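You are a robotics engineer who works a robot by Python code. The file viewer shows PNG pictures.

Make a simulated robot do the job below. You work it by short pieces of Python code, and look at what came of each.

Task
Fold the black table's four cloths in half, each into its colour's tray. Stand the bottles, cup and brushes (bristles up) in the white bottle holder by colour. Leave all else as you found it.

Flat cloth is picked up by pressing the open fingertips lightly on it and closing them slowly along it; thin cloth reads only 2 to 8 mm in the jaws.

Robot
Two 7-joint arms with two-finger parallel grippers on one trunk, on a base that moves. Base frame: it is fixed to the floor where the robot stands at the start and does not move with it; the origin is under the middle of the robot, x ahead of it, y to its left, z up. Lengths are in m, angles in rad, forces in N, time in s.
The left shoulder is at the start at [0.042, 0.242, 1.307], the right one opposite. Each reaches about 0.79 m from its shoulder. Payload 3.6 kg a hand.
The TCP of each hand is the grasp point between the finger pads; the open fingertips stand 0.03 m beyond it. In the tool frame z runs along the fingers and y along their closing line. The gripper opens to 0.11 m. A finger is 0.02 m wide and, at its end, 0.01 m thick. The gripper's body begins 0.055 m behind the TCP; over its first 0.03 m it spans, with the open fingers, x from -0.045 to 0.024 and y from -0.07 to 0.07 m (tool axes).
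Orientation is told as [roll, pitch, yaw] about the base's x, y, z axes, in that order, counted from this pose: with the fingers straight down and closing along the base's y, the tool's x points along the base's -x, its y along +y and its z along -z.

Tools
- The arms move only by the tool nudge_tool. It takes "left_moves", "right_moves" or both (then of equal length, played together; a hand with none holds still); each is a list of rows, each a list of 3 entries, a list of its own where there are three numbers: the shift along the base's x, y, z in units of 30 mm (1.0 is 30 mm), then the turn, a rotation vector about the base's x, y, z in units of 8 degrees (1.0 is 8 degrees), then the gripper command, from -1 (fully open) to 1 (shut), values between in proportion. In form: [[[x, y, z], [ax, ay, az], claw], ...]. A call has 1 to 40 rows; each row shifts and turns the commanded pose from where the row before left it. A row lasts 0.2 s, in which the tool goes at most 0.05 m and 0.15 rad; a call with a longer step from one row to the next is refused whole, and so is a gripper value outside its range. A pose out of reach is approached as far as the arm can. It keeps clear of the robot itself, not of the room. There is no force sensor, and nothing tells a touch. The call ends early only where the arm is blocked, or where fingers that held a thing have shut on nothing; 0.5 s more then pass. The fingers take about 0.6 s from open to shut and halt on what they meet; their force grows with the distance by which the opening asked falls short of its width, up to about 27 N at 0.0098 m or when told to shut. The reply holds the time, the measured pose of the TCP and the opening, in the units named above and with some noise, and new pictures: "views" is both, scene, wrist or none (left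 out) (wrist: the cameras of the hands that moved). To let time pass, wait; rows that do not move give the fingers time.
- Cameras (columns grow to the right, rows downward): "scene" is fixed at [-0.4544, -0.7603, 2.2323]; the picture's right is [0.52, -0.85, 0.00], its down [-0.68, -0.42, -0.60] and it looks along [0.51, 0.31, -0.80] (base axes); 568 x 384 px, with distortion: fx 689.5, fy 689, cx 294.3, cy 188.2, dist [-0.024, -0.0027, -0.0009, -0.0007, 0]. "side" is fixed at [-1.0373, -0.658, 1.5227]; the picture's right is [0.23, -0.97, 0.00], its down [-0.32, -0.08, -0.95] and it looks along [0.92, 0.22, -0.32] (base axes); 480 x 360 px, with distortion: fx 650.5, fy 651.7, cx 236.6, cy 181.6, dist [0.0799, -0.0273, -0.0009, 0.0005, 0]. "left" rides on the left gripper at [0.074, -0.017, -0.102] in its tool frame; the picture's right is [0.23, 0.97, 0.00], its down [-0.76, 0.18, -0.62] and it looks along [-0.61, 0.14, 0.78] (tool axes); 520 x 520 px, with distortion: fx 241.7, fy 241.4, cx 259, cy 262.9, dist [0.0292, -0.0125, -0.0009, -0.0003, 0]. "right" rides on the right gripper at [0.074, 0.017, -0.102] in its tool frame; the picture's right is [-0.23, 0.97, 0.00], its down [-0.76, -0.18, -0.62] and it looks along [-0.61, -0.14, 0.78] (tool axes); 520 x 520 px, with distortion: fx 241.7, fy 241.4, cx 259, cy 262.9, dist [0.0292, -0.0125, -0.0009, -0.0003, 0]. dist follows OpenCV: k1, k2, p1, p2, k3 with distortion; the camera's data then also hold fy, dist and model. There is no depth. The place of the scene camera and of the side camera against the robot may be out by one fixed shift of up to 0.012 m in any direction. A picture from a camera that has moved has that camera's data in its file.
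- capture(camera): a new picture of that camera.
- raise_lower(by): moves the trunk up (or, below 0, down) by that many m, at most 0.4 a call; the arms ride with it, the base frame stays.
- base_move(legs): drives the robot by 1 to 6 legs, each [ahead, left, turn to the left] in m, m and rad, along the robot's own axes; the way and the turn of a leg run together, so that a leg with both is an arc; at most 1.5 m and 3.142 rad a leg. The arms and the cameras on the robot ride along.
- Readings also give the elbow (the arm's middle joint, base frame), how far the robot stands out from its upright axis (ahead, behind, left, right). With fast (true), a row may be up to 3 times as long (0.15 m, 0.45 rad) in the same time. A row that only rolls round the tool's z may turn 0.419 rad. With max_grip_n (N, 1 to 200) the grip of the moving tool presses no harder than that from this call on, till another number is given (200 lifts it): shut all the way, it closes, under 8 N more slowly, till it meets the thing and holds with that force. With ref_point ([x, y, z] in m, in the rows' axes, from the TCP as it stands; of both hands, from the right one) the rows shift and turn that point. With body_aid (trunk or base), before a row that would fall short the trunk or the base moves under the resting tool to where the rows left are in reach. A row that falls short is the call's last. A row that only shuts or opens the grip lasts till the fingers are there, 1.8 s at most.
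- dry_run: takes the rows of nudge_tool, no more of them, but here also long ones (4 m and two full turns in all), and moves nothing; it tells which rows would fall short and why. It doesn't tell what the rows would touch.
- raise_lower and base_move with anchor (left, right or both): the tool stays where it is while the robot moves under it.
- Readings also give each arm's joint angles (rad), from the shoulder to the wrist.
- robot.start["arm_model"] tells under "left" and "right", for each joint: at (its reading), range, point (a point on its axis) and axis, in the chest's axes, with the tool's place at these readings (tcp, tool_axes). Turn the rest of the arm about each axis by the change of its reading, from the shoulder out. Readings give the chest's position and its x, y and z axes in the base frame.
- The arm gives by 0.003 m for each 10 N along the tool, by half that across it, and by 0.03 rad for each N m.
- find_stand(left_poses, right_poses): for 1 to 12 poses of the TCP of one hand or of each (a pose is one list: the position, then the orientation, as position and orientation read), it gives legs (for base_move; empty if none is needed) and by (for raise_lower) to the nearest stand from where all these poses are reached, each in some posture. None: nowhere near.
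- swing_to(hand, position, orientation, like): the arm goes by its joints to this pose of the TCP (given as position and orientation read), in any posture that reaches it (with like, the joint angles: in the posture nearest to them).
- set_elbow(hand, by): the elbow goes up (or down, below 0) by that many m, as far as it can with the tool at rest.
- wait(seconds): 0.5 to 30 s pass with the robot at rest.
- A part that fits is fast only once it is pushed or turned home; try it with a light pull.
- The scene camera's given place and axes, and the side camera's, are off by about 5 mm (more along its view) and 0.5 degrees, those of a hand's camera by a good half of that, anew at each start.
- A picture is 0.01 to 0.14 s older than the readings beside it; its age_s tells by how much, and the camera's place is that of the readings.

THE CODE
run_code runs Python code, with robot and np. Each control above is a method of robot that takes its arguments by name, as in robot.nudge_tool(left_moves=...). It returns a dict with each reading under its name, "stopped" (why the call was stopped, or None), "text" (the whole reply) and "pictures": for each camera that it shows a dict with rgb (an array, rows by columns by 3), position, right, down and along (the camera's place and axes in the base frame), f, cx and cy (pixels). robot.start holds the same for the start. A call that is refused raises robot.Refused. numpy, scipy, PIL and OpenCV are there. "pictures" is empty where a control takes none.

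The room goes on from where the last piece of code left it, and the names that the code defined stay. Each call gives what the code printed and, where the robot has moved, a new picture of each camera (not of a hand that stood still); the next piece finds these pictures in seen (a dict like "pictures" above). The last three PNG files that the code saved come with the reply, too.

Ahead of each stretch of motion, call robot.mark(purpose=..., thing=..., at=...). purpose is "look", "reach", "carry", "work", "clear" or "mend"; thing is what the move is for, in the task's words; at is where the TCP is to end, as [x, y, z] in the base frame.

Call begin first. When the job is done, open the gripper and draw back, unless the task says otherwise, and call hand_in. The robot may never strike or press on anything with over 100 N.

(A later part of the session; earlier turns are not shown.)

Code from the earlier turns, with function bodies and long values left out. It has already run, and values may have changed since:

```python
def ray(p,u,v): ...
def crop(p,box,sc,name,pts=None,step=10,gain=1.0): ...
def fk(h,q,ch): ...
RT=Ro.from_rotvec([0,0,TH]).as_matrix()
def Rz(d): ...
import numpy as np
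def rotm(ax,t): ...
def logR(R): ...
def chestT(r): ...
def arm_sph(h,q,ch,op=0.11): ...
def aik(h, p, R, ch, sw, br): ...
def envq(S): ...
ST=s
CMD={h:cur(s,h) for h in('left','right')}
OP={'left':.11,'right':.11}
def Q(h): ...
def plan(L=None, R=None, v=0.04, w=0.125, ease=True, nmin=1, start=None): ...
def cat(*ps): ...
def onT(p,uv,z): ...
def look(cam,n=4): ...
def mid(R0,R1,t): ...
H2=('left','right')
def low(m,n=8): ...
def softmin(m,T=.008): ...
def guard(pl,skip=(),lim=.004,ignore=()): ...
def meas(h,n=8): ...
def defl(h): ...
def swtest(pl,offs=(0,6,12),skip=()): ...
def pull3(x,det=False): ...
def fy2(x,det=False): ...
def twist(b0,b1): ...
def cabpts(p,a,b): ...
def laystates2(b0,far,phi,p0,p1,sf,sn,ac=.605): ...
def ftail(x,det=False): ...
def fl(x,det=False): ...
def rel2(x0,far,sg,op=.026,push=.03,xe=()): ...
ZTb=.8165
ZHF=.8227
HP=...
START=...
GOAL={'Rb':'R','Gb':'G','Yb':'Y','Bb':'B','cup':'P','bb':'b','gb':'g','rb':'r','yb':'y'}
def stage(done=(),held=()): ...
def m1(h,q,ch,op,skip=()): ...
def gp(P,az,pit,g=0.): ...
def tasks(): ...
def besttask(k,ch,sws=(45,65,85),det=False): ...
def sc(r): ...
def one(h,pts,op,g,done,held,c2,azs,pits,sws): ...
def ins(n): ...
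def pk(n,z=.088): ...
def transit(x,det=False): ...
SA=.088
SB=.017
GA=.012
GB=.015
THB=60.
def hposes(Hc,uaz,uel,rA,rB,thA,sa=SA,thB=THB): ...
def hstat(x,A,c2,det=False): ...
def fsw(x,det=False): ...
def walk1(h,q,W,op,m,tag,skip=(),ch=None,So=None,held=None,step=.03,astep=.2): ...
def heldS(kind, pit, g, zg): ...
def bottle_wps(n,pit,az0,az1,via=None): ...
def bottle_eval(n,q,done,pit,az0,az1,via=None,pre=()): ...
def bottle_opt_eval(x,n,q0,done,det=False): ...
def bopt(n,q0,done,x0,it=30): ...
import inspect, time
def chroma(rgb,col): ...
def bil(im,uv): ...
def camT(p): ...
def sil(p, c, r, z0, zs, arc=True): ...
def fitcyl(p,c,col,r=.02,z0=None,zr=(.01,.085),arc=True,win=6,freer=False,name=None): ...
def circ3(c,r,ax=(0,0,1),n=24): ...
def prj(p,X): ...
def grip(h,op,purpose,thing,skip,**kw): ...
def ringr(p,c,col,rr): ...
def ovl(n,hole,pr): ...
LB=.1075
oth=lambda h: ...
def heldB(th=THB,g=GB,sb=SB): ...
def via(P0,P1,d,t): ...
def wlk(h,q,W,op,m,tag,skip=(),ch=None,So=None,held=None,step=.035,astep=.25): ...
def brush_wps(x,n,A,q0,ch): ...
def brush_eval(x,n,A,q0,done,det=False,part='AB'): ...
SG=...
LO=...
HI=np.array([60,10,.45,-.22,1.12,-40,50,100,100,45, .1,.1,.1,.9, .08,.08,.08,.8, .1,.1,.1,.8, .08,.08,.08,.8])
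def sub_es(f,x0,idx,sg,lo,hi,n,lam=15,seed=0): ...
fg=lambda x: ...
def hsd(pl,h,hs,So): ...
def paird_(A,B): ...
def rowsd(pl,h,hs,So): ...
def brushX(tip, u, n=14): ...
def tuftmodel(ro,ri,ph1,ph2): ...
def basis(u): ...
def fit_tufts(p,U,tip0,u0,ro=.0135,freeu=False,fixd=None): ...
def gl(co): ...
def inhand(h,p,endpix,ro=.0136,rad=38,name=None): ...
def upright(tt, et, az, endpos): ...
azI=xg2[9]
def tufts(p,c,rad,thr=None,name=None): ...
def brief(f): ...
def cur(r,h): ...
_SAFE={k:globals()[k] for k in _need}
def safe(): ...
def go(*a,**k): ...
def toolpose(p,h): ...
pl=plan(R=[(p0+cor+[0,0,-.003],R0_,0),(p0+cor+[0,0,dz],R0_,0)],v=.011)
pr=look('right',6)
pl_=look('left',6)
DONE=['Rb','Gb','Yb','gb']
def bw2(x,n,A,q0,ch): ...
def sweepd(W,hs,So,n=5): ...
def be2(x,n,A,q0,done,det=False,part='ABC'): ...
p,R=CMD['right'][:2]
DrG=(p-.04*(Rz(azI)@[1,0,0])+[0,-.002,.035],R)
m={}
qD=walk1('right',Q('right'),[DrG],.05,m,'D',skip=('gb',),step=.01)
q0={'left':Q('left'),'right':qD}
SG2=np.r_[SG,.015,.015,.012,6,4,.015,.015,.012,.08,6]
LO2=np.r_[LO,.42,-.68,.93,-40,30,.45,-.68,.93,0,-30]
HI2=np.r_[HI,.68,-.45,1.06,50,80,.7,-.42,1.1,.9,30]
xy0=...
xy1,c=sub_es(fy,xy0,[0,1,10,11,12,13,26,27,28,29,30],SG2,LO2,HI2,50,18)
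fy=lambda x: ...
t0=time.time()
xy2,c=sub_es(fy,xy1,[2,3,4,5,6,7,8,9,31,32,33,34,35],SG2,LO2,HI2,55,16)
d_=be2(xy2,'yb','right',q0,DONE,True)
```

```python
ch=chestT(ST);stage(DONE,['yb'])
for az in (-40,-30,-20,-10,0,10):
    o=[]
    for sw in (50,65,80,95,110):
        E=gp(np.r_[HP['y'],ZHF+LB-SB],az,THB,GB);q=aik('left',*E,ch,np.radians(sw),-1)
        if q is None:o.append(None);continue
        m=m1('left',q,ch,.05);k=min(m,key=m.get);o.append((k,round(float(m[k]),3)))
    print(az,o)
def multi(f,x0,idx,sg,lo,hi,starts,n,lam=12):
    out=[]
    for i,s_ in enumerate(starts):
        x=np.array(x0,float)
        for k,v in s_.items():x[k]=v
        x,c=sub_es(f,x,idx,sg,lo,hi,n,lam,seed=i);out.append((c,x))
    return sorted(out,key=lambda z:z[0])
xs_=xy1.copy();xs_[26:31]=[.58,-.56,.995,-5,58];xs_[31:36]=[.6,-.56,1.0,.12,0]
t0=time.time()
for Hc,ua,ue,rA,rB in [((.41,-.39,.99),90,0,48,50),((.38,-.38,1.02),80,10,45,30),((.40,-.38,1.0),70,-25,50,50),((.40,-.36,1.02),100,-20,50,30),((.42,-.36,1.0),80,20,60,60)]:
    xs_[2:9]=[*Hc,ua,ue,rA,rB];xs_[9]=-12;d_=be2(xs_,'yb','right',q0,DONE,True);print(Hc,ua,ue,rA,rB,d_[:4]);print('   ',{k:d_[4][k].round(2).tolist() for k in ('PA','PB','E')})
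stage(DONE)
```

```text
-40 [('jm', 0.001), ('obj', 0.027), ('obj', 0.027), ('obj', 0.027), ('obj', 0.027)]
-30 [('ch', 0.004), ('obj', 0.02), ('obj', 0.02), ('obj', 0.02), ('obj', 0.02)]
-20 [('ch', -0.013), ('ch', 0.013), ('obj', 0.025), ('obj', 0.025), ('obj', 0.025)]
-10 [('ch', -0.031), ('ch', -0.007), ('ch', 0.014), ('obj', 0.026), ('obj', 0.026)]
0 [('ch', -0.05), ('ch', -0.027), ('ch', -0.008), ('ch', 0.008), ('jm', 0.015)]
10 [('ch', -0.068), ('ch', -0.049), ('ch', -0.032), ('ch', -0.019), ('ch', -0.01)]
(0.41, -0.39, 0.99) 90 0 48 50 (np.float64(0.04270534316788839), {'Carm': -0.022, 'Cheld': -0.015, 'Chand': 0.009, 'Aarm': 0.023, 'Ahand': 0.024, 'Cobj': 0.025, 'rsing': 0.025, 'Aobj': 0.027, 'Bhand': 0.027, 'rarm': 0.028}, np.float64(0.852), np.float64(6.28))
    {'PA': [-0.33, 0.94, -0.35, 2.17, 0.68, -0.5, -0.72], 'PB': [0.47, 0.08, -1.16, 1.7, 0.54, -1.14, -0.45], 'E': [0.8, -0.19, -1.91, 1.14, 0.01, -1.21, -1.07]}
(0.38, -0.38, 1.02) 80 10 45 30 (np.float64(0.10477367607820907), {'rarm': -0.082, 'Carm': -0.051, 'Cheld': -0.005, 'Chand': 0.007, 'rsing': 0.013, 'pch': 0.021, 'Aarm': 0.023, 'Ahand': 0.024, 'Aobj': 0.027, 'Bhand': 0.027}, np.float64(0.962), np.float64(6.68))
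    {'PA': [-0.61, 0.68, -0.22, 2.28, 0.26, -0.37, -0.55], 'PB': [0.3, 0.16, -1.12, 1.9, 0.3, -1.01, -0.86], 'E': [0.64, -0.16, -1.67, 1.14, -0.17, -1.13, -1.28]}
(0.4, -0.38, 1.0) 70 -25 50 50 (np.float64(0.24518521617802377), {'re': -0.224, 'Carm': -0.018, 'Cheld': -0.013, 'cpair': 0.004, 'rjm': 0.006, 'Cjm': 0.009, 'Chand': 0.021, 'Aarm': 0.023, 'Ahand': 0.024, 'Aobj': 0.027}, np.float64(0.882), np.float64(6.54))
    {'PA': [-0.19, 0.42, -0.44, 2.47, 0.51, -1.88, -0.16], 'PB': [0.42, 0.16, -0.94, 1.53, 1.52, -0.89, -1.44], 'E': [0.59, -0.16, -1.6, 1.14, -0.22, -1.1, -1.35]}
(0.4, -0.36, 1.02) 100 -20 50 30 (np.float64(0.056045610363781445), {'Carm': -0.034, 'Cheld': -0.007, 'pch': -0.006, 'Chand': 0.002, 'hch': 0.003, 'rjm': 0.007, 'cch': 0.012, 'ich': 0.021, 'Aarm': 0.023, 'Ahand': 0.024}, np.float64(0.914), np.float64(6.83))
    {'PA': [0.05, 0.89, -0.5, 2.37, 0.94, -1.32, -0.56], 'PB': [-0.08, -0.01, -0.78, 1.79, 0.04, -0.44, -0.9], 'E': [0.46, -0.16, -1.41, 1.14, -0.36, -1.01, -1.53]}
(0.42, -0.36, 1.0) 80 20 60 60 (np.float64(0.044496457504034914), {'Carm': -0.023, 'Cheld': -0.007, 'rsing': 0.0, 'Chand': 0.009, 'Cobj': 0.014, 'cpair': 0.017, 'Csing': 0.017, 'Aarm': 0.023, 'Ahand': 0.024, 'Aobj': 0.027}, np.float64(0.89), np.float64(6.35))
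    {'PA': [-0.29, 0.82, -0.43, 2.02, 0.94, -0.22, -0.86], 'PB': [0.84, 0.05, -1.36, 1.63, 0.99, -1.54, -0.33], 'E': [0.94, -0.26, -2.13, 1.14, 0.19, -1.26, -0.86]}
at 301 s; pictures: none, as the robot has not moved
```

```python
IDX=[2,3,4,5,6,7,8,9,14,15,16,17,31,32,33,34,35]
xs_=xy1.copy();xs_[2:10]=[.43,-.365,.99,98,0,48,50,-25];xs_[31:36]=[.62,-.53,1.03,.35,-10];xs_[14:18]=[-.02,-.02,.02,.5]
t0=time.time();xy3,c=sub_es(fy,xs_,IDX,SG2*.8,LO2,HI2,65,16,seed=1);d_=be2(xy3,'yb','right',q0,DONE,True);print(time.time()-t0,np.round(xy3,3).tolist(),d_[:4]);stage(DONE)
print({k:v.round(2).tolist() for k,v in d_[4].items()})
```

```text
78.26064777374268 [49.869, -3.441, 0.449, -0.349, 1.035, 89.986, 1.379, 42.021, 37.955, -40.443, -0.032, 0.013, 0.023, 0.676, 0.01, -0.038, 0.008, 0.509, 0.0, 0.02, 0.02, 0.5, 0.0, 0.0, 0.01, 0.5, 0.613, -0.531, 1.01, -27.683, 74.863, 0.578, -0.556, 0.972, 0.899, -30.0] (np.float64(0.0009467618604824812), {'iobj': 0.027, 'Bhand': 0.027, 'Aobj': 0.029, 'Carm': 0.031, 'Larm': 0.032, 'Ahand': 0.032, 'Bobj': 0.032, 'Cobj': 0.034, 'Lhand': 0.034, 'Dobj': 0.034}, np.float64(0.878), np.float64(6.71))
{'pre': [0.42, 0.25, -1.03, 2.04, 0.52, -1.21, -0.54], 'A0': [0.63, 0.58, -0.9, 1.29, 0.29, -1.03, -1.66], 'G': [0.73, 0.44, -0.96, 0.9, 0.19, -0.75, -1.72], 'Lf': [0.71, 0.51, -0.93, 1.08, 0.27, -0.89, -1.72], 'PA': [-0.16, 0.79, -0.35, 2.19, 0.71, -0.67, -0.74], 'PB': [0.48, 0.14, -1.07, 1.78, 0.46, -1.05, -0.6], 'RA': [-0.44, 1.0, -0.14, 2.31, 0.73, -0.51, -0.72], 'hv': [0.95, 0.05, -1.84, 1.42, -0.01, -0.68, -1.59], 'E': [0.84, 0.0, -1.82, 1.24, -0.2, -0.55, -1.55], 'D': [0.9, 0.16, -1.84, 1.55, -0.08, -0.72, -1.57]}
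at 301 s; pictures: none, as the robot has not moved
```

```python
xs_=xy1.copy();xs_[2:10]=[.42,-.38,.99,95,-10,55,50,-30];xs_[31:36]=[.56,-.575,.99,.05,-5];xs_[14:18]=[-.06,-.05,.02,.3]
t0=time.time();xy4,c=sub_es(fy,xs_,IDX,SG2*.8,LO2,HI2,65,16,seed=2);d_=be2(xy4,'yb','right',q0,DONE,True);print(time.time()-t0,np.round(xy4,3).tolist(),d_[:4]);stage(DONE)
print({k:v.round(2).tolist() for k,v in d_[4].items()})
```

```text
83.81939649581909 [49.869, -3.441, 0.411, -0.402, 0.963, 90.167, -11.23, 59.588, 70.398, -13.515, -0.032, 0.013, 0.023, 0.676, -0.069, -0.048, 0.005, 0.429, 0.0, 0.02, 0.02, 0.5, 0.0, 0.0, 0.01, 0.5, 0.613, -0.531, 1.01, -27.683, 74.863, 0.524, -0.571, 0.987, 0.033, -12.013] (np.float64(0.0038560969431119287), {'Cobj': 0.022, 'Carm': 0.022, 'Cheld': 0.027, 'Bhand': 0.027, 'Aobj': 0.029, 'Larm': 0.032, 'Ahand': 0.032, 'Chh': 0.032, 'Bobj': 0.032, 'iobj': 0.032}, np.float64(0.879), np.float64(6.44))
{'pre': [0.6, 0.19, -1.12, 1.72, 1.12, -1.19, -0.42], 'A0': [0.63, 0.58, -0.9, 1.29, 0.29, -1.03, -1.66], 'G': [0.73, 0.44, -0.96, 0.9, 0.19, -0.75, -1.72], 'Lf': [0.71, 0.51, -0.93, 1.08, 0.27, -0.89, -1.72], 'PA': [-0.21, 0.89, -0.33, 2.19, 0.94, -1.0, -0.62], 'PB': [0.58, 0.05, -1.15, 1.47, 1.05, -1.06, -0.55], 'RA': [-0.48, 1.13, -0.09, 2.32, 1.02, -0.85, -0.59], 'hv': [0.9, -0.14, -1.9, 1.35, 0.16, -1.33, -1.1], 'E': [0.84, -0.2, -1.97, 1.16, 0.04, -1.2, -1.03], 'D': [0.84, -0.08, -1.92, 1.46, 0.11, -1.43, -1.05]}
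at 301 s; pictures: none, as the robot has not moved
```

```python
t0=time.time();xy5,c=sub_es(fy,xy3,range(36),SG2*.3,LO2-np.r_[np.zeros(35),20],HI2,55,21,seed=3);d_=be2(xy5,'yb','right',q0,DONE,True);print(time.time()-t0,np.round(xy5,3).tolist(),d_[:4]);stage(DONE)
print({k:v.round(2).tolist() for k,v in d_[4].items()})
def pw(w):
    for k,v in w.items():
        if k=='u':continue
        for P in (v if isinstance(v,list) else [v]):print(k,P[0].round(3),'z',P[1][:,2].round(2),'x',P[1][:,0].round(2))
pw(d_[5])
```

```text
66.03278017044067 [49.875, -5.294, 0.45, -0.352, 1.02, 92.86, -3.712, 34.913, 43.073, -39.985, -0.015, 0.003, 0.021, 0.582, -0.003, -0.034, 0.016, 0.531, -0.009, 0.008, 0.021, 0.468, -0.0, 0.011, 0.011, 0.461, 0.615, -0.528, 1.01, -24.146, 76.039, 0.581, -0.543, 0.977, 0.9, -26.869] (np.float64(-0.0002723880502317061), {'Bhand': 0.026, 'iobj': 0.027, 'Aobj': 0.029, 'Bobj': 0.032, 'Cheld': 0.032, 'Larm': 0.032, 'Ahand': 0.033, 'Lhand': 0.033, 'Carm': 0.034, 'Dobj': 0.034}, np.float64(0.826), np.float64(6.4))
{'pre': [0.4, 0.24, -1.01, 1.99, 0.56, -1.17, -0.49], 'A0': [0.63, 0.56, -0.89, 1.28, 0.28, -1.06, -1.63], 'G': [0.73, 0.43, -0.95, 0.89, 0.18, -0.79, -1.68], 'Lf': [0.71, 0.5, -0.92, 1.07, 0.26, -0.92, -1.69], 'PA': [-0.16, 0.8, -0.39, 2.16, 0.59, -0.6, -0.84], 'PB': [0.45, 0.13, -1.04, 1.73, 0.49, -1.01, -0.55], 'RA': [-0.43, 1.0, -0.18, 2.28, 0.59, -0.46, -0.79], 'hv': [0.95, 0.04, -1.83, 1.42, -0.01, -0.69, -1.58], 'E': [0.84, 0.0, -1.82, 1.24, -0.2, -0.56, -1.54], 'D': [0.89, 0.15, -1.83, 1.55, -0.08, -0.74, -1.57]}
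WA [ 0.484 -0.504  1.006] z [ 0.91 -0.21 -0.36] x [ 0.36 -0.07  0.93]
WA [ 0.605 -0.524  1.013] z [ 0.89 -0.4  -0.24] x [ 0.22 -0.1   0.97]
WA [ 0.67  -0.494  0.953] z [ 0.76 -0.07 -0.64] x [ 0.64 -0.06  0.76]
G [ 0.705 -0.497  0.912] z [ 0.76 -0.07 -0.64] x [ 0.64 -0.06  0.76]
Lf [ 0.699 -0.497  0.94 ] z [ 0.76 -0.07 -0.64] x [ 0.64 -0.06  0.76]
WL [ 0.581 -0.543  0.977] z [ 0.8   0.26 -0.54] x [ 0.19 -0.96 -0.18]
WL [ 0.51  -0.521  1.019] z [ 0.71  0.48 -0.52] x [ 0.4  -0.88 -0.26]
WL [ 0.446 -0.43   1.03 ] z [ 0.6   0.65 -0.48] x [ 0.57 -0.76 -0.32]
PA [ 0.446 -0.43   1.03 ] z [ 0.6   0.65 -0.48] x [ 0.57 -0.76 -0.32]
RA [ 0.421 -0.484  1.053] z [ 0.6   0.65 -0.48] x [ 0.57 -0.76 -0.32]
WB [ 0.399 -0.291  1.043] z [ 0.45 -0.7  -0.55] x [ 0.27  0.69 -0.67]
WB [ 0.4   -0.314  1.061] z [ 0.66 -0.51 -0.56] x [ 0.32  0.86 -0.4 ]
PB [ 0.44  -0.344  1.028] z [ 0.66 -0.51 -0.56] x [ 0.32  0.86 -0.4 ]
WC [ 0.439 -0.362  1.008] z [ 0.68 -0.52 -0.52] x [0.73 0.57 0.38]
WC [ 0.438 -0.402  0.967] z [ 0.66 -0.56 -0.5 ] x [ 0.38 -0.32  0.87]
E [ 0.438 -0.402  0.921] z [ 0.66 -0.56 -0.5 ] x [ 0.38 -0.32  0.87]
D [ 0.407 -0.377  0.956] z [ 0.66 -0.56 -0.5 ] x [ 0.38 -0.32  0.87]
cA [ 0.394 -0.491  0.957] z [ 0.85  0.04 -0.52] x [0.52 0.02 0.85]
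cB [ 0.416 -0.285  0.982] z [ 0.27 -0.85 -0.46] x [ 0.16  0.51 -0.85]
at 301 s; pictures: none, as the robot has not moved
```

```python
stage(DONE);p,R=CMD['right'][:2]
pl=cat({'right':[(p,R,.05)]*2},plan(R=[(*DrG,.05)],v=.03,start={'right':(p,R,.05)}))
r=go(pl,'clear','green brush',skip=('gb',),lim=.012)
pr=look('right',6);pl_=look('left',6);crop(pr,(100,0,460,330),2.5,'r.png',step=20);crop(pl_,(190,110,290,230),7,'l.png',step=5)
q0={h:Q(h) for h in H2};d_=be2(xy5,'yb','right',q0,DONE,True);w=d_[5];print(d_[:4]);stage(DONE)
pl=plan(L=[(*P,.06) for P in w['WB']],R=[(*P,.04) for P in w['WA']],v=.036)
for h in pl:print(h,[np.round(x[0],3).tolist() for x in pl[h]])
pl={'left':pl['left'],'right':pl['right']};guard(pl)
```

```text
N 6 [('r:jm', (0.038, 5)), ('r:holder', (0.0418, 0)), ('r:Gb', (0.0447, 0)), ('r:ik', (0.0491, 1)), ('r:Gb#c', (0.0517, 0)), ('r:Yb', (0.0538, 0))] {'right': [-0.06, 0.82, -0.96, 2.13, -0.28, -1.46, -1.13]}
t 302.8 stopped None base [ 0.016 -0.335 14.747] chest z 1.368 pitch 2.0
  left [ 0.4164 -0.2846  0.9817] dcmd [-0.3  0.2 -0.2] 0.002 op 0.0433 q [ 0.48  0.29 -0.89  1.46  1.7  -0.98 -1.16] sw 51 shelf 10 0.084
  right [ 0.3937 -0.4912  0.9564] dcmd [-0.4 -0.6 -0.4] 0.002 op 0.0503 q [-0.07  0.82 -0.96  2.13 -0.29 -1.45 -1.14] sw 67 cab 3 0.072
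(np.float64(-0.00025806971869212283), {'Bhand': 0.026, 'iobj': 0.027, 'Aobj': 0.028, 'Bobj': 0.032, 'Cheld': 0.032, 'Ahand': 0.033, 'Larm': 0.033, 'Lhand': 0.033, 'Carm': 0.034, 'Dobj': 0.034}, np.float64(0.827), np.float64(6.39))
Traceback (most recent call last):
  File "code248", line 7, in <module>
    pl=plan(L=[(*P,.06) for P in w['WB']],R=[(*P,.04) for P in w['WA']],v=.036)
ValueError: The length of `y` along `axis`=0 doesn't match the length of `x`
at 303 s; pictures: scene, right, side, r.png, l.png
```

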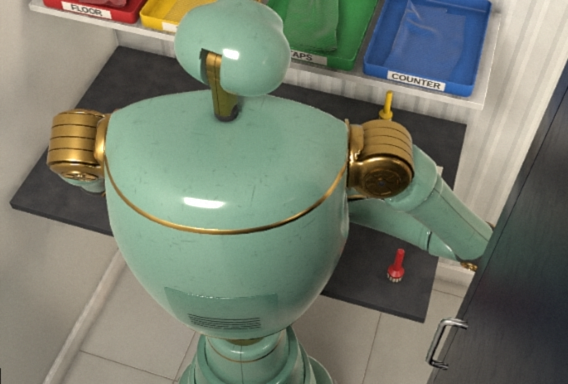

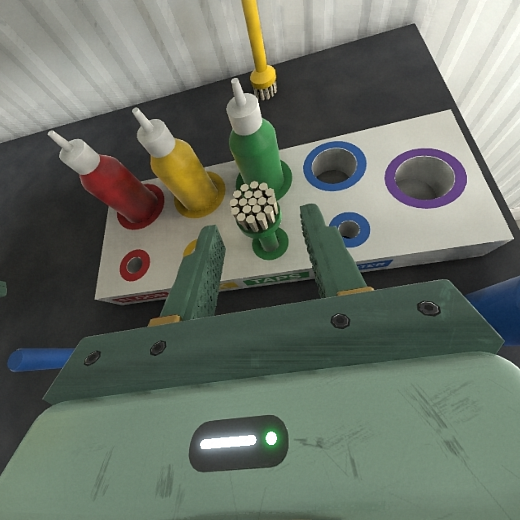

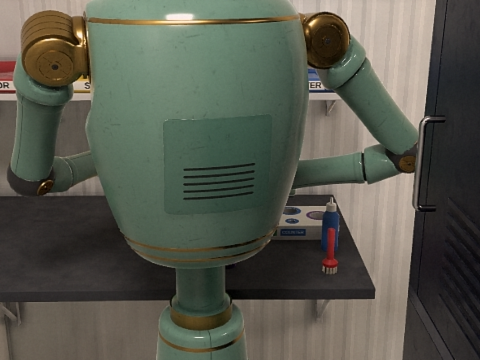

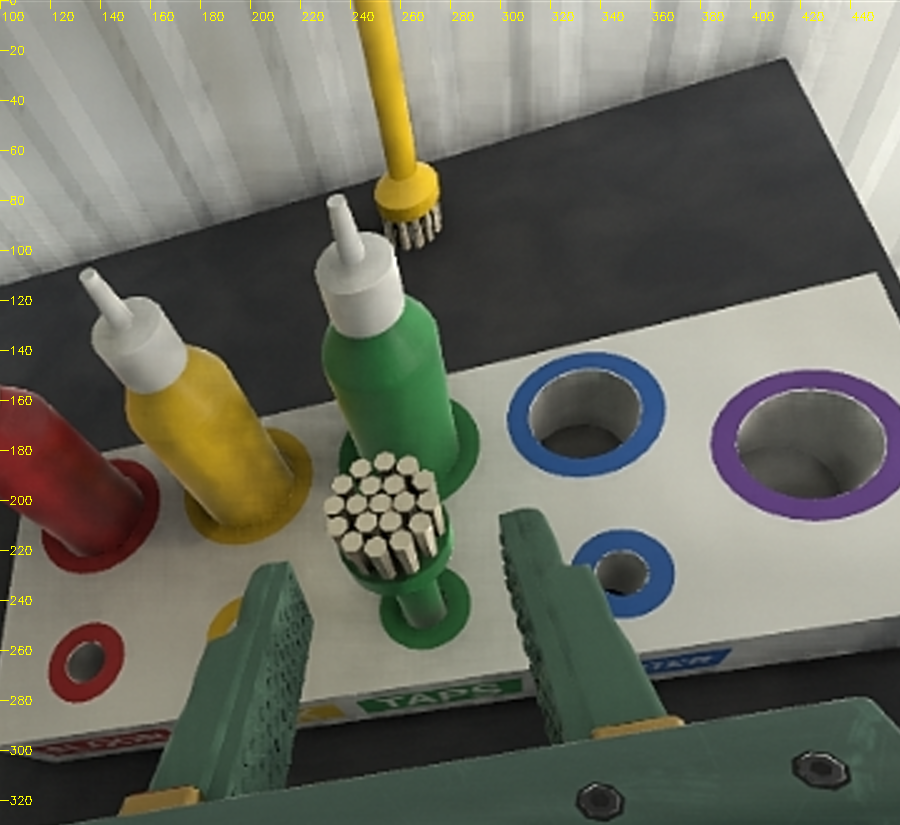

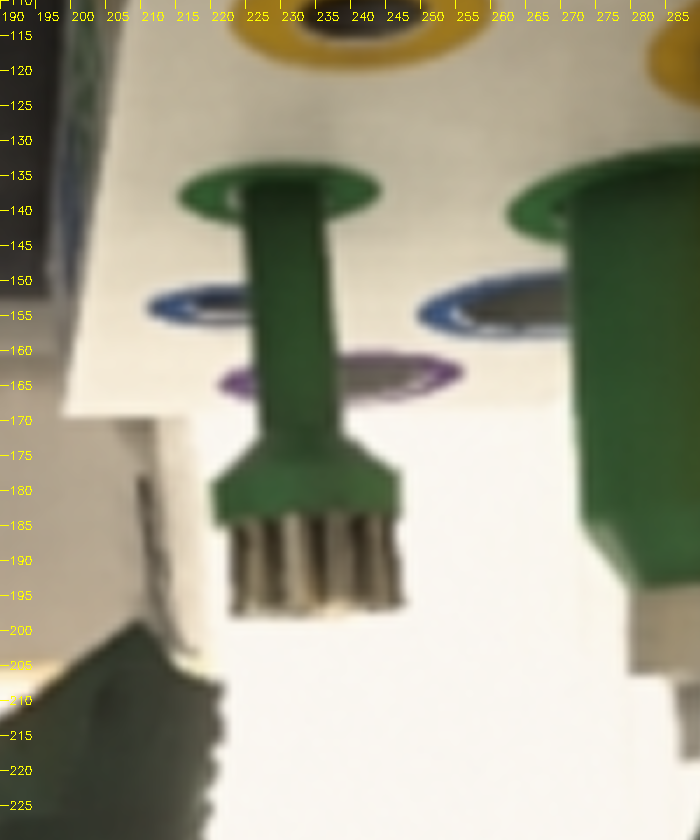

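```python
def both(L,R,dl=0,dr=0,**kw):
    a=plan(L=L,**kw)['left'];b=plan(R=R,**kw)['right'];hold=lambda h:(*CMD[h][:2],OP[h])
    a=[hold('left')]*dl+list(a);b=[hold('right')]*dr+list(b);n=max(len(a),len(b))
    return {'left':a+[a[-1]]*(n-len(a)),'right':b+[b[-1]]*(n-len(b))}
pl=both([(*P,.06) for P in w['WB']],[(*P,.04) for P in w['WA']],v=.034)
for h in pl:print(h,[np.round(x[0],3).tolist() for x in pl[h]])
guard(pl)
```

```text
left [[0.413, -0.285, 0.993], [0.407, -0.286, 1.013], [0.401, -0.289, 1.033], [0.399, -0.292, 1.045], [0.399, -0.297, 1.053], [0.399, -0.304, 1.059], [0.4, -0.31, 1.061], [0.4, -0.314, 1.061], [0.4, -0.314, 1.061], [0.4, -0.314, 1.061], [0.4, -0.314, 1.061], [0.4, -0.314, 1.061], [0.4, -0.314, 1.061]]
right [[0.405, -0.492, 0.966], [0.427, -0.496, 0.982], [0.456, -0.5, 0.999], [0.486, -0.505, 1.007], [0.521, -0.511, 1.01], [0.558, -0.518, 1.012], [0.59, -0.523, 1.013], [0.613, -0.523, 1.013], [0.632, -0.521, 1.006], [0.648, -0.516, 0.994], [0.661, -0.507, 0.977], [0.668, -0.499, 0.962], [0.67, -0.494, 0.953]]
N 13 [('r:gb', (0.0183, 0)), ('r:Gb#t', (0.0206, 6)), ('r:yb#t', (0.0241, 12)), ('r:shelf', (0.0273, 8)), ('r:Yb#t', (0.0353, 6)), ('r:jm', (0.0377, 0))] {'left': [0.38, 0.23, -0.99, 1.99, 0.56, -1.18, -0.52], 'right': [0.63, 0.56, -0.88, 1.28, 0.28, -1.07, -1.64]}
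at 303 s; pictures: none, as the robot has not moved
```

```python
r=go(pl,'reach','yellow brush',lim=.015)
pr=look('right',8);print(defl('right'))
s=START['yb'];X=np.vstack([circ3([*s,ZTb+z],r_,n=16) for z,r_ in ((.026,.0172),(LB,.0074))])
crop(pr,(180,130,340,310),5,'r.png',pts=prj(pr,X));print(fitcyl(pr,START['yb'],'Y',r=.0076,zr=(.06,.1),arc=False))
```

```text
N 13 [('r:gb', (0.0183, 0)), ('r:Gb#t', (0.0206, 6)), ('r:yb#t', (0.0241, 12)), ('r:shelf', (0.0273, 8)), ('r:Yb#t', (0.0353, 6)), ('r:jm', (0.0377, 0))] {'left': [0.38, 0.23, -0.99, 1.99, 0.56, -1.18, -0.52], 'right': [0.63, 0.56, -0.88, 1.28, 0.28, -1.07, -1.64]}
t 305.8 stopped None base [ 0.016 -0.335 14.747] chest z 1.369 pitch 1.9
  left [ 0.4003 -0.3132  1.0616] dcmd [-0.   0.6  0.1] 0.006 op 0.0601 q [ 0.37  0.23 -0.98  2.    0.56 -1.17 -0.53] sw 50 shelf 50 0.061
  right [ 0.6702 -0.4942  0.9529] dcmd [-0.1 -0.2 -0.3] 0.001 op 0.0394 q [ 0.62  0.56 -0.88  1.28  0.27 -1.06 -1.64] sw 57 shelf 7 0.041
(array([ 0.3007, -0.2216, -0.2011]), array([ 1.2961, -1.4064, -0.1132]))
(array([ 0.7087, -0.4984]), 0.0076, 0.71, 25)
at 306 s; pictures: scene, right, left, side, r.png
```

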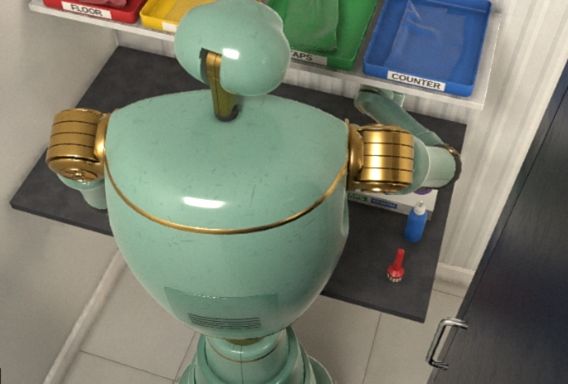

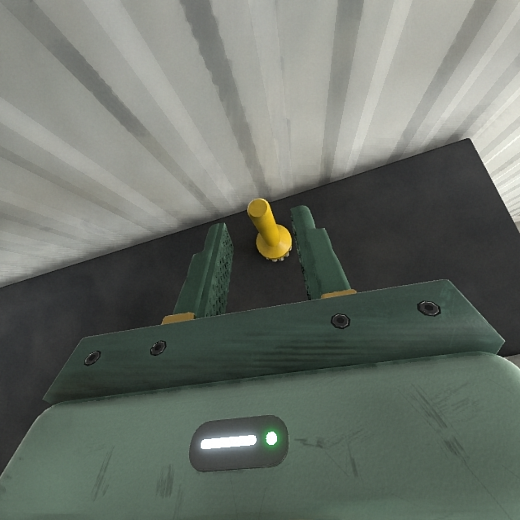

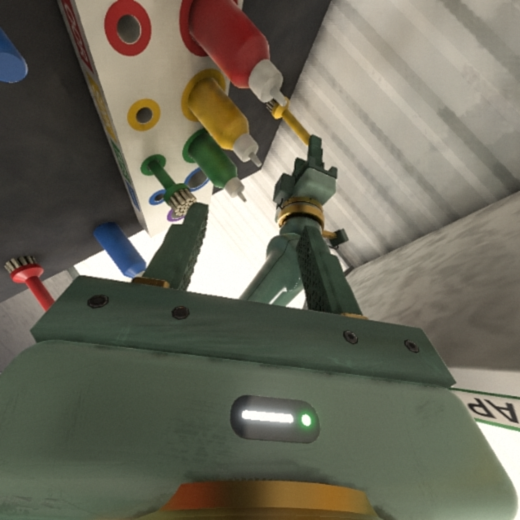

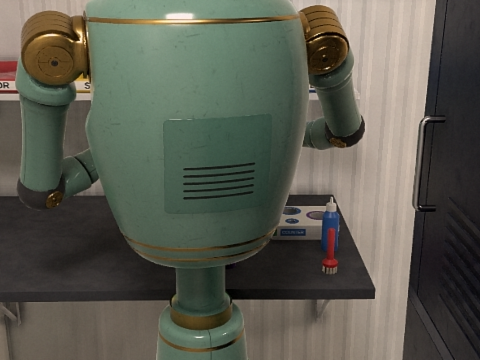

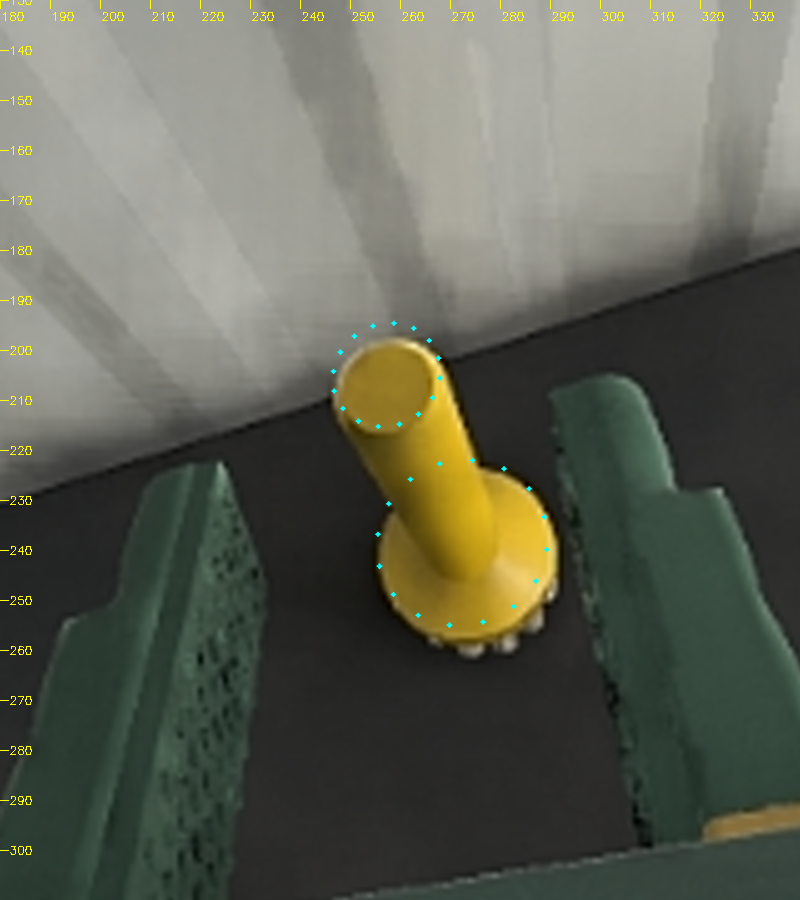

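```python
top=np.ravel(onT(pr,(257.2,207.2),ZTb+LB));print(top,np.ravel(onT(pr,(273.3,240.3),ZTb+.026)));START['yb']=(float(top[0]),float(top[1]))
stage(DONE);G=gp(np.r_[START['yb'],ZTb+SA],xy5[1],xy5[0],GA)
pl=plan(R=[(*G,.034)],v=.022)
r=go(pl,'reach','yellow brush',skip=('yb',),lim=.015)
pr=look('right',4);X=np.vstack([circ3([*START['yb'],ZTb+z],r_,n=16) for z,r_ in ((.026,.0172),(LB,.0074))]);crop(pr,(190,170,340,320),4,'r0.png',pts=prj(pr,X))
r=grip('right',0,'reach','yellow brush',('yb',),max_grip_n=15)
pr=look('right',4);crop(pr,(190,170,340,320),4,'r.png',pts=prj(pr,X))
stage(DONE,['yb']);ch=chestT(ST);So=arm_sph('left',Q('left'),ch,.06);hs=heldS('brush',xy5[0],GA,SA)
Lf=(G[0]+[-.008,0,.03],G[1]);pl=plan(R=[(*Lf,0)]+[(*P,0) for P in w['WL']],v=.032,w=.13)
m={};wlk('right',Q('right'),pl['right'],.016,m,'C',held=hs,ch=ch,So=So,step=.015,astep=.08);print(low(m,6));print(rowsd(pl,'right',hs,So));guard(pl)
print([np.round(x[0]+x[1]@hs[0,:3],3).tolist() for x in pl['right']])
print('head-env',[round(float(envq(np.c_[x[0]+hs[:,:3]@x[1].T,hs[:,3]]).min()),3) for x in pl['right']])
```

```text
[ 0.712  -0.4976  0.924 ] [ 0.7113 -0.4986  0.8425]
N 4 [('r:Gb#t', (0.0234, 3)), ('r:back', (0.0251, 3)), ('r:Gb#c', (0.0398, 3)), ('r:shelf', (0.0425, 0)), ('r:ik', (0.0489, 2)), ('r:Yb#t', (0.0504, 3))] {'right': [0.72, 0.43, -0.94, 0.9, 0.17, -0.79, -1.68]}
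t 307.4 stopped None base [ 0.016 -0.335 14.747] chest z 1.369 pitch 1.9
  left [ 0.4005 -0.3131  1.0615] dcmd [0.1 0.7 0. ] 0.006 op 0.0601 q [ 0.37  0.23 -0.98  2.    0.56 -1.17 -0.53] sw 50 shelf 50 0.061
  right [ 0.7027 -0.4971  0.9121] dcmd [-0.2 -0.3 -0.1] 0.003 op 0.0335 q [ 0.72  0.44 -0.94  0.9   0.17 -0.8  -1.68] sw 58 back 12 0.025
N 1 [('r:Gb#t', (0.0234, 0)), ('r:back', (0.0267, 0)), ('r:Gb#c', (0.0398, 0)), ('r:shelf', (0.0457, 0)), ('r:ik', (0.0493, 0)), ('r:Yb#t', (0.0504, 0))] {'right': [0.72, 0.43, -0.94, 0.9, 0.17, -0.79, -1.68]}
t 308.6 stopped None base [ 0.016 -0.335 14.747] chest z 1.369 pitch 1.9
  left [ 0.4002 -0.3131  1.0616] dcmd [-0.2  0.7  0.1] 0.007 op 0.0601 q [ 0.37  0.23 -0.98  2.    0.56 -1.17 -0.53] sw 50 shelf 50 0.061
  right [ 0.7026 -0.4976  0.9124] dcmd [-0.3 -0.8  0.2] 0.004 op 0.0152 q [ 0.72  0.44 -0.94  0.9   0.18 -0.8  -1.69] sw 58 back 12 0.027
{'Carm': 0.032, 'Chand': 0.032, 'Cheld': 0.033, 'Cobj': 0.035, 'Csing': 0.051, 'Cjm': 0.071}
[0.336 0.325 0.318 0.312 0.308 0.306 0.303 0.296 0.288 0.281 0.272 0.262 0.25  0.236 0.203 0.161 0.128 0.098 0.066 0.044 0.034]
N 21 [('r:Gb#c', (0.0296, 10)), ('r:Gb#t', (0.0297, 11)), ('r:back', (0.0299, 0)), ('r:brB0', (0.0305, 7)), ('r:jm', (0.0355, 20)), ('r:shelf', (0.0372, 6))] {'right': [-0.17, 0.78, -0.37, 2.16, 0.61, -0.61, -0.88]}
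[[0.709, -0.498, 0.839], [0.702, -0.496, 0.856], [0.694, -0.487, 0.862], [0.687, -0.481, 0.868], [0.68, -0.476, 0.874], [0.675, -0.472, 0.88], [0.669, -0.47, 0.886], [0.664, -0.468, 0.893], [0.658, -0.467, 0.9], [0.653, -0.467, 0.908], [0.646, -0.467, 0.918], [0.639, -0.468, 0.928], [0.63, -0.468, 0.94], [0.62, -0.468, 0.953], [0.59, -0.46, 0.97], [0.553, -0.447, 0.993], [0.522, -0.432, 1.004], [0.497, -0.411, 1.011], [0.474, -0.383, 1.015], [0.457, -0.357, 1.018], [0.449, -0.343, 1.019]]
head-env [0.005, 0.021, 0.028, 0.034, 0.039, 0.045, 0.051, 0.058, 0.066, 0.074, 0.083, 0.09, 0.093, 0.097, 0.1, 0.118, 0.129, 0.136, 0.14, 0.139, 0.138]
at 309 s; pictures: scene, right, side, r0.png, r.png
```

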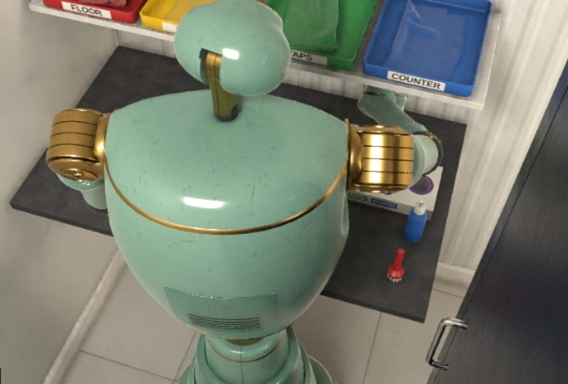

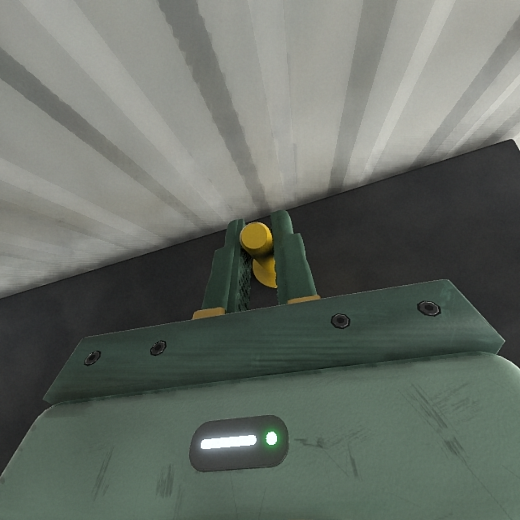

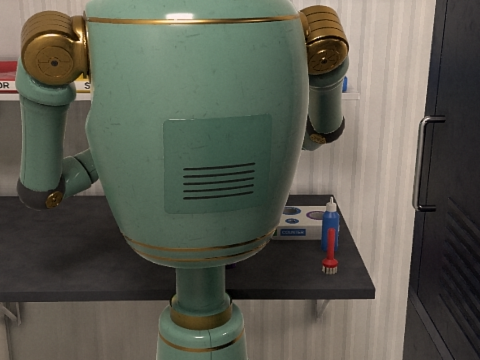

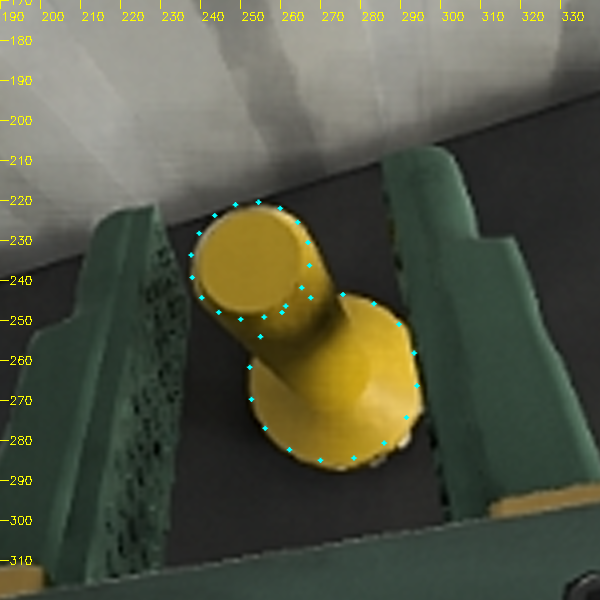

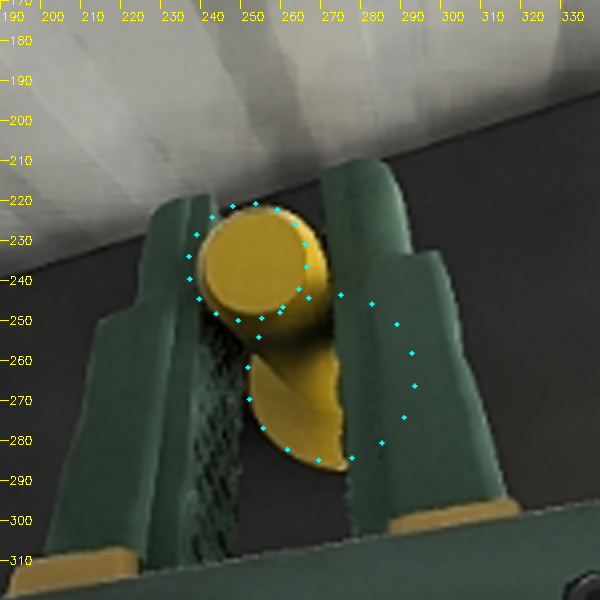

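```python
pr_1=pr
r=go(pl,'carry','yellow brush',lim=.015)
pl_=look('left',8);pr=look('right',4)
def heldtip(h,th):
    P,R=meas(h);u=R@np.array([-np.sin(np.radians(th)),0,np.cos(np.radians(th))]);return P+GA*R[:,2]+SA*u,u
tip,uA=heldtip('right',xy5[0])
crop(pr,(190,170,340,320),4,'r.png');crop(pl_,(180,130,340,320),5.5,'l.png',pts=prj(pl_,brushX(tip,uA)))
Ut=tufts(pl_,prj(pl_,tip)[0],30);Ut=tufts(pl_,Ut.mean(0),28,name='t.png');t_,u_,ri,rms=fit_tufts(pl_,Ut,tip,uA,ro=.0138);print(((t_-tip)*1000).round(1),ri,rms,np.linalg.norm(t_-camT(pl_)),np.linalg.norm(tip-camT(pl_)))
```

```text
N 21 [('r:Gb#c', (0.0296, 10)), ('r:Gb#t', (0.0297, 11)), ('r:back', (0.0299, 0)), ('r:brB0', (0.0305, 7)), ('r:jm', (0.0355, 20)), ('r:shelf', (0.0372, 6))] {'right': [-0.17, 0.78, -0.37, 2.16, 0.61, -0.61, -0.88]}
t 313.4 stopped None base [ 0.016 -0.335 14.747] chest z 1.369 pitch 2.0
  left [ 0.4005 -0.3135  1.0615] dcmd [0.1 0.3 0. ] 0.007 op 0.0601 q [ 0.37  0.23 -0.98  2.    0.56 -1.17 -0.53] sw 50 shelf 50 0.061
  right [ 0.4458 -0.4307  1.0296] dcmd [-0.4 -0.5 -0.4] 0.005 op 0.0152 q [-0.17  0.8  -0.39  2.16  0.59 -0.6  -0.84] sw 49 shelf 40 0.057
[-4.   1.7  7.6] 0.493 3.15 0.17733378904622357 0.1831561386283321
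at 313 s; pictures: scene, right, side, r.png, l.png, t.png
```

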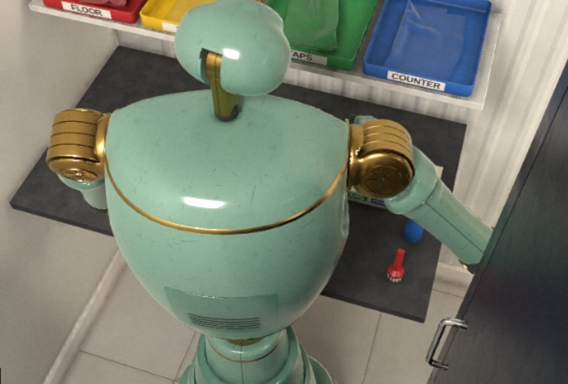

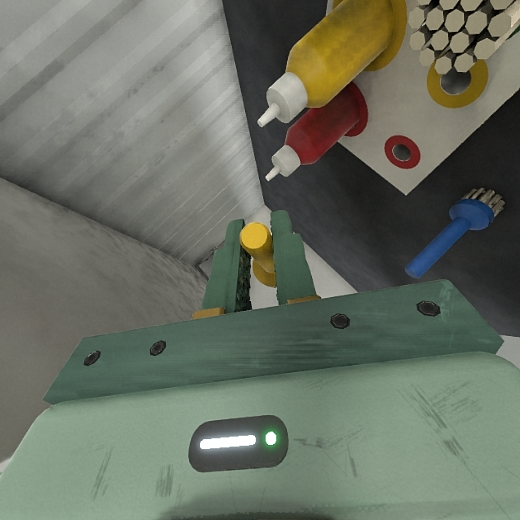

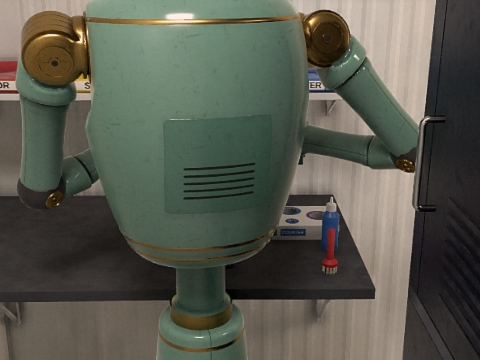

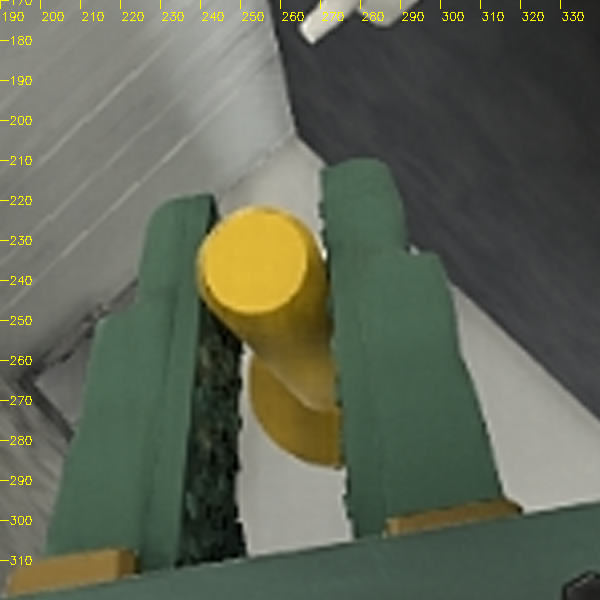

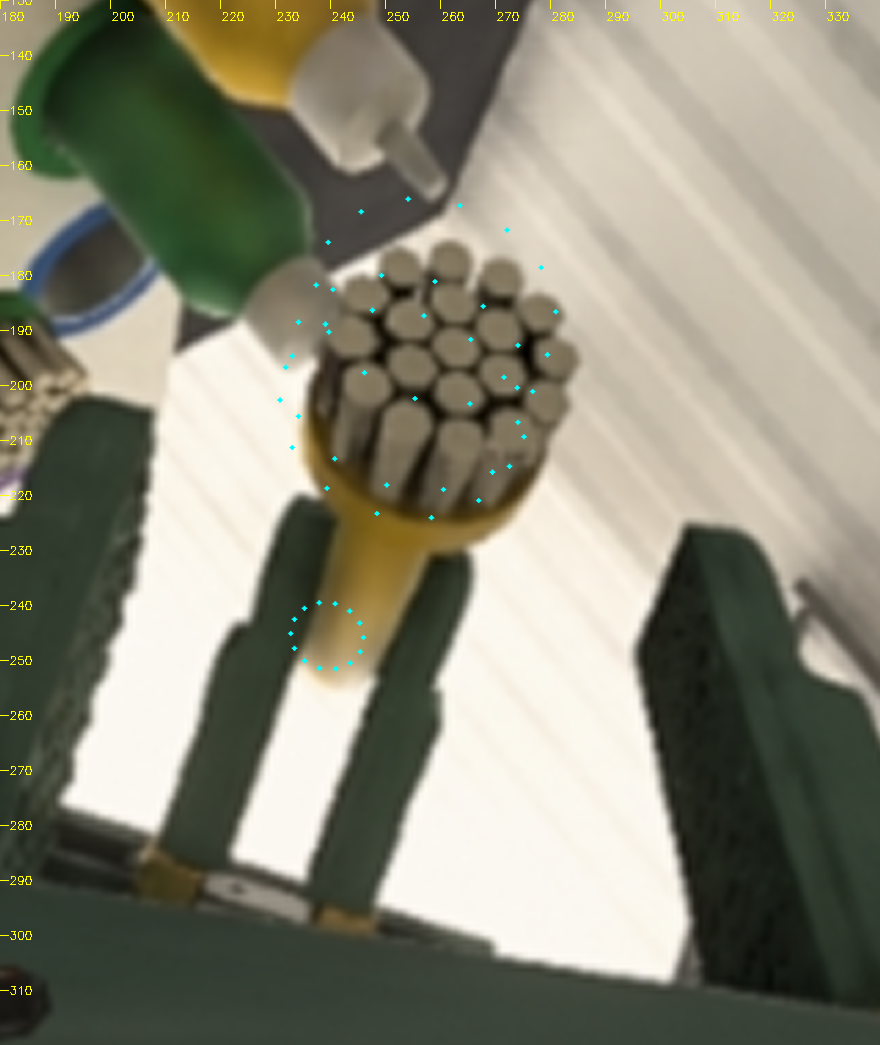

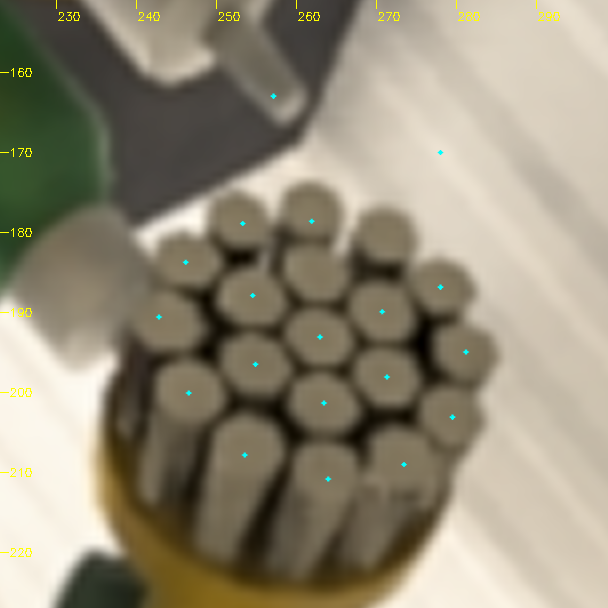

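```python
Ut2=np.array([u for u in Ut if np.linalg.norm(u-[263,193])<22]+[[262.4,185.2],[271.1,180.5]])
def brushpose(p,Ut,endpix,t0,u0,ro=.0136):
    u=u0
    for it in range(2):
        t,_,ri,rms=fit_tufts(p,Ut,t0,u,ro=ro);o=camT(p);d=RT.T@ray(p,*endpix)[1];b=(t-o)@d;e=o+(b+np.sqrt(b*b-((t-o)@(t-o)-LB**2)))*d;u=(t-e)/LB
    print('dtip',((t-t0)*1000).round(1),'dend',((e-(t0-LB*u0))*1000).round(1),'du',np.degrees(u-u0).round(1),'rms',rms,'dist',np.linalg.norm(t-o).round(4),np.linalg.norm(t0-o).round(4))
    return t,u
def recv(t,u,R0):
    u0=R0@np.array([np.sin(np.radians(THB)),0,-np.cos(np.radians(THB))]);ax=np.cross(u0,u);sn=np.linalg.norm(ax);R=rotm(ax/(sn+1e-12),np.arcsin(sn))@R0
    return t-SB*u-GB*R[:,2],R
t_,u_=brushpose(pl_,Ut2,(241.6,248.6),tip,uA)
def brushX(tip,u,n=14): return np.vstack([circ3(tip-s*u,r_,u,n) for s,r_ in ((0,.0166),(.018,.0172),(.026,.0172),(LB,.0076))])
_SAFE['brushX']=brushX
crop(pl_,(220,160,300,270),8,'l.png',pts=prj(pl_,brushX(t_,u_)))
PB2=recv(t_,u_,w['PB'][1]);print(PB2[0]-w['PB'][0],np.degrees(logR(PB2[1]@w['PB'][1].T)))
```

```text
dtip [-3.3  0.7  7.3] dend [-0.6  0.7  4.5] du [-1.4 -0.   1.5] rms 0.44 dist 0.1785 0.1832
[-0.0034  0.0004  0.0074] [1.667  0.1723 1.37  ]
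at 313 s; pictures: l.png
```

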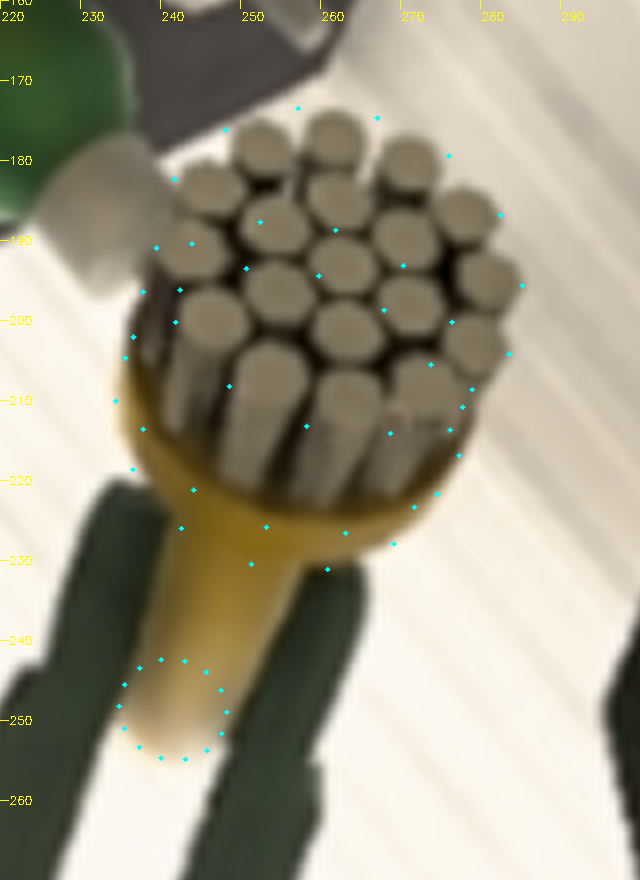

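```python
PB2=(PB2[0]+PB2[1]@np.array([-.001,0,.002]),PB2[1])
pl=plan(L=[(*PB2,.052)],v=.022)
r=go(pl,'reach','yellow brush',lim=.012)
pl_=look('left',8);print(defl('left'))
crop(pl_,(180,170,340,330),5.5,'l.png',pts=prj(pl_,brushX(t_,u_)))
```

```text
N 5 [('pair', (0.0429, 4)), ('l:jm', (0.0492, 4)), ('l:ik', (0.0499, 1)), ('l:shelf', (0.0517, 4)), ('l:chest', (0.0662, 4)), ('l:tfgreen', (0.0684, 4))] {'left': [0.42, 0.09, -1.01, 1.76, 0.47, -1.09, -0.55]}
t 315.0 stopped None base [ 0.016 -0.335 14.747] chest z 1.369 pitch 1.9
  left [ 0.4368 -0.3449  1.0345] dcmd [-0.8  0.6 -0.2] 0.003 op 0.0515 q [ 0.42  0.1  -1.01  1.76  0.47 -1.09 -0.55] sw 50 shelf 49 0.053
  right [ 0.4457 -0.4306  1.0295] dcmd [-0.5 -0.5 -0.5] 0.004 op 0.0152 q [-0.17  0.8  -0.39  2.16  0.59 -0.6  -0.84] sw 49 shelf 40 0.057
(array([-0.4916,  0.2853,  0.0229]), array([-2.6028, -1.7428, -0.9881]))
at 315 s; pictures: scene, left, side, l.png
```

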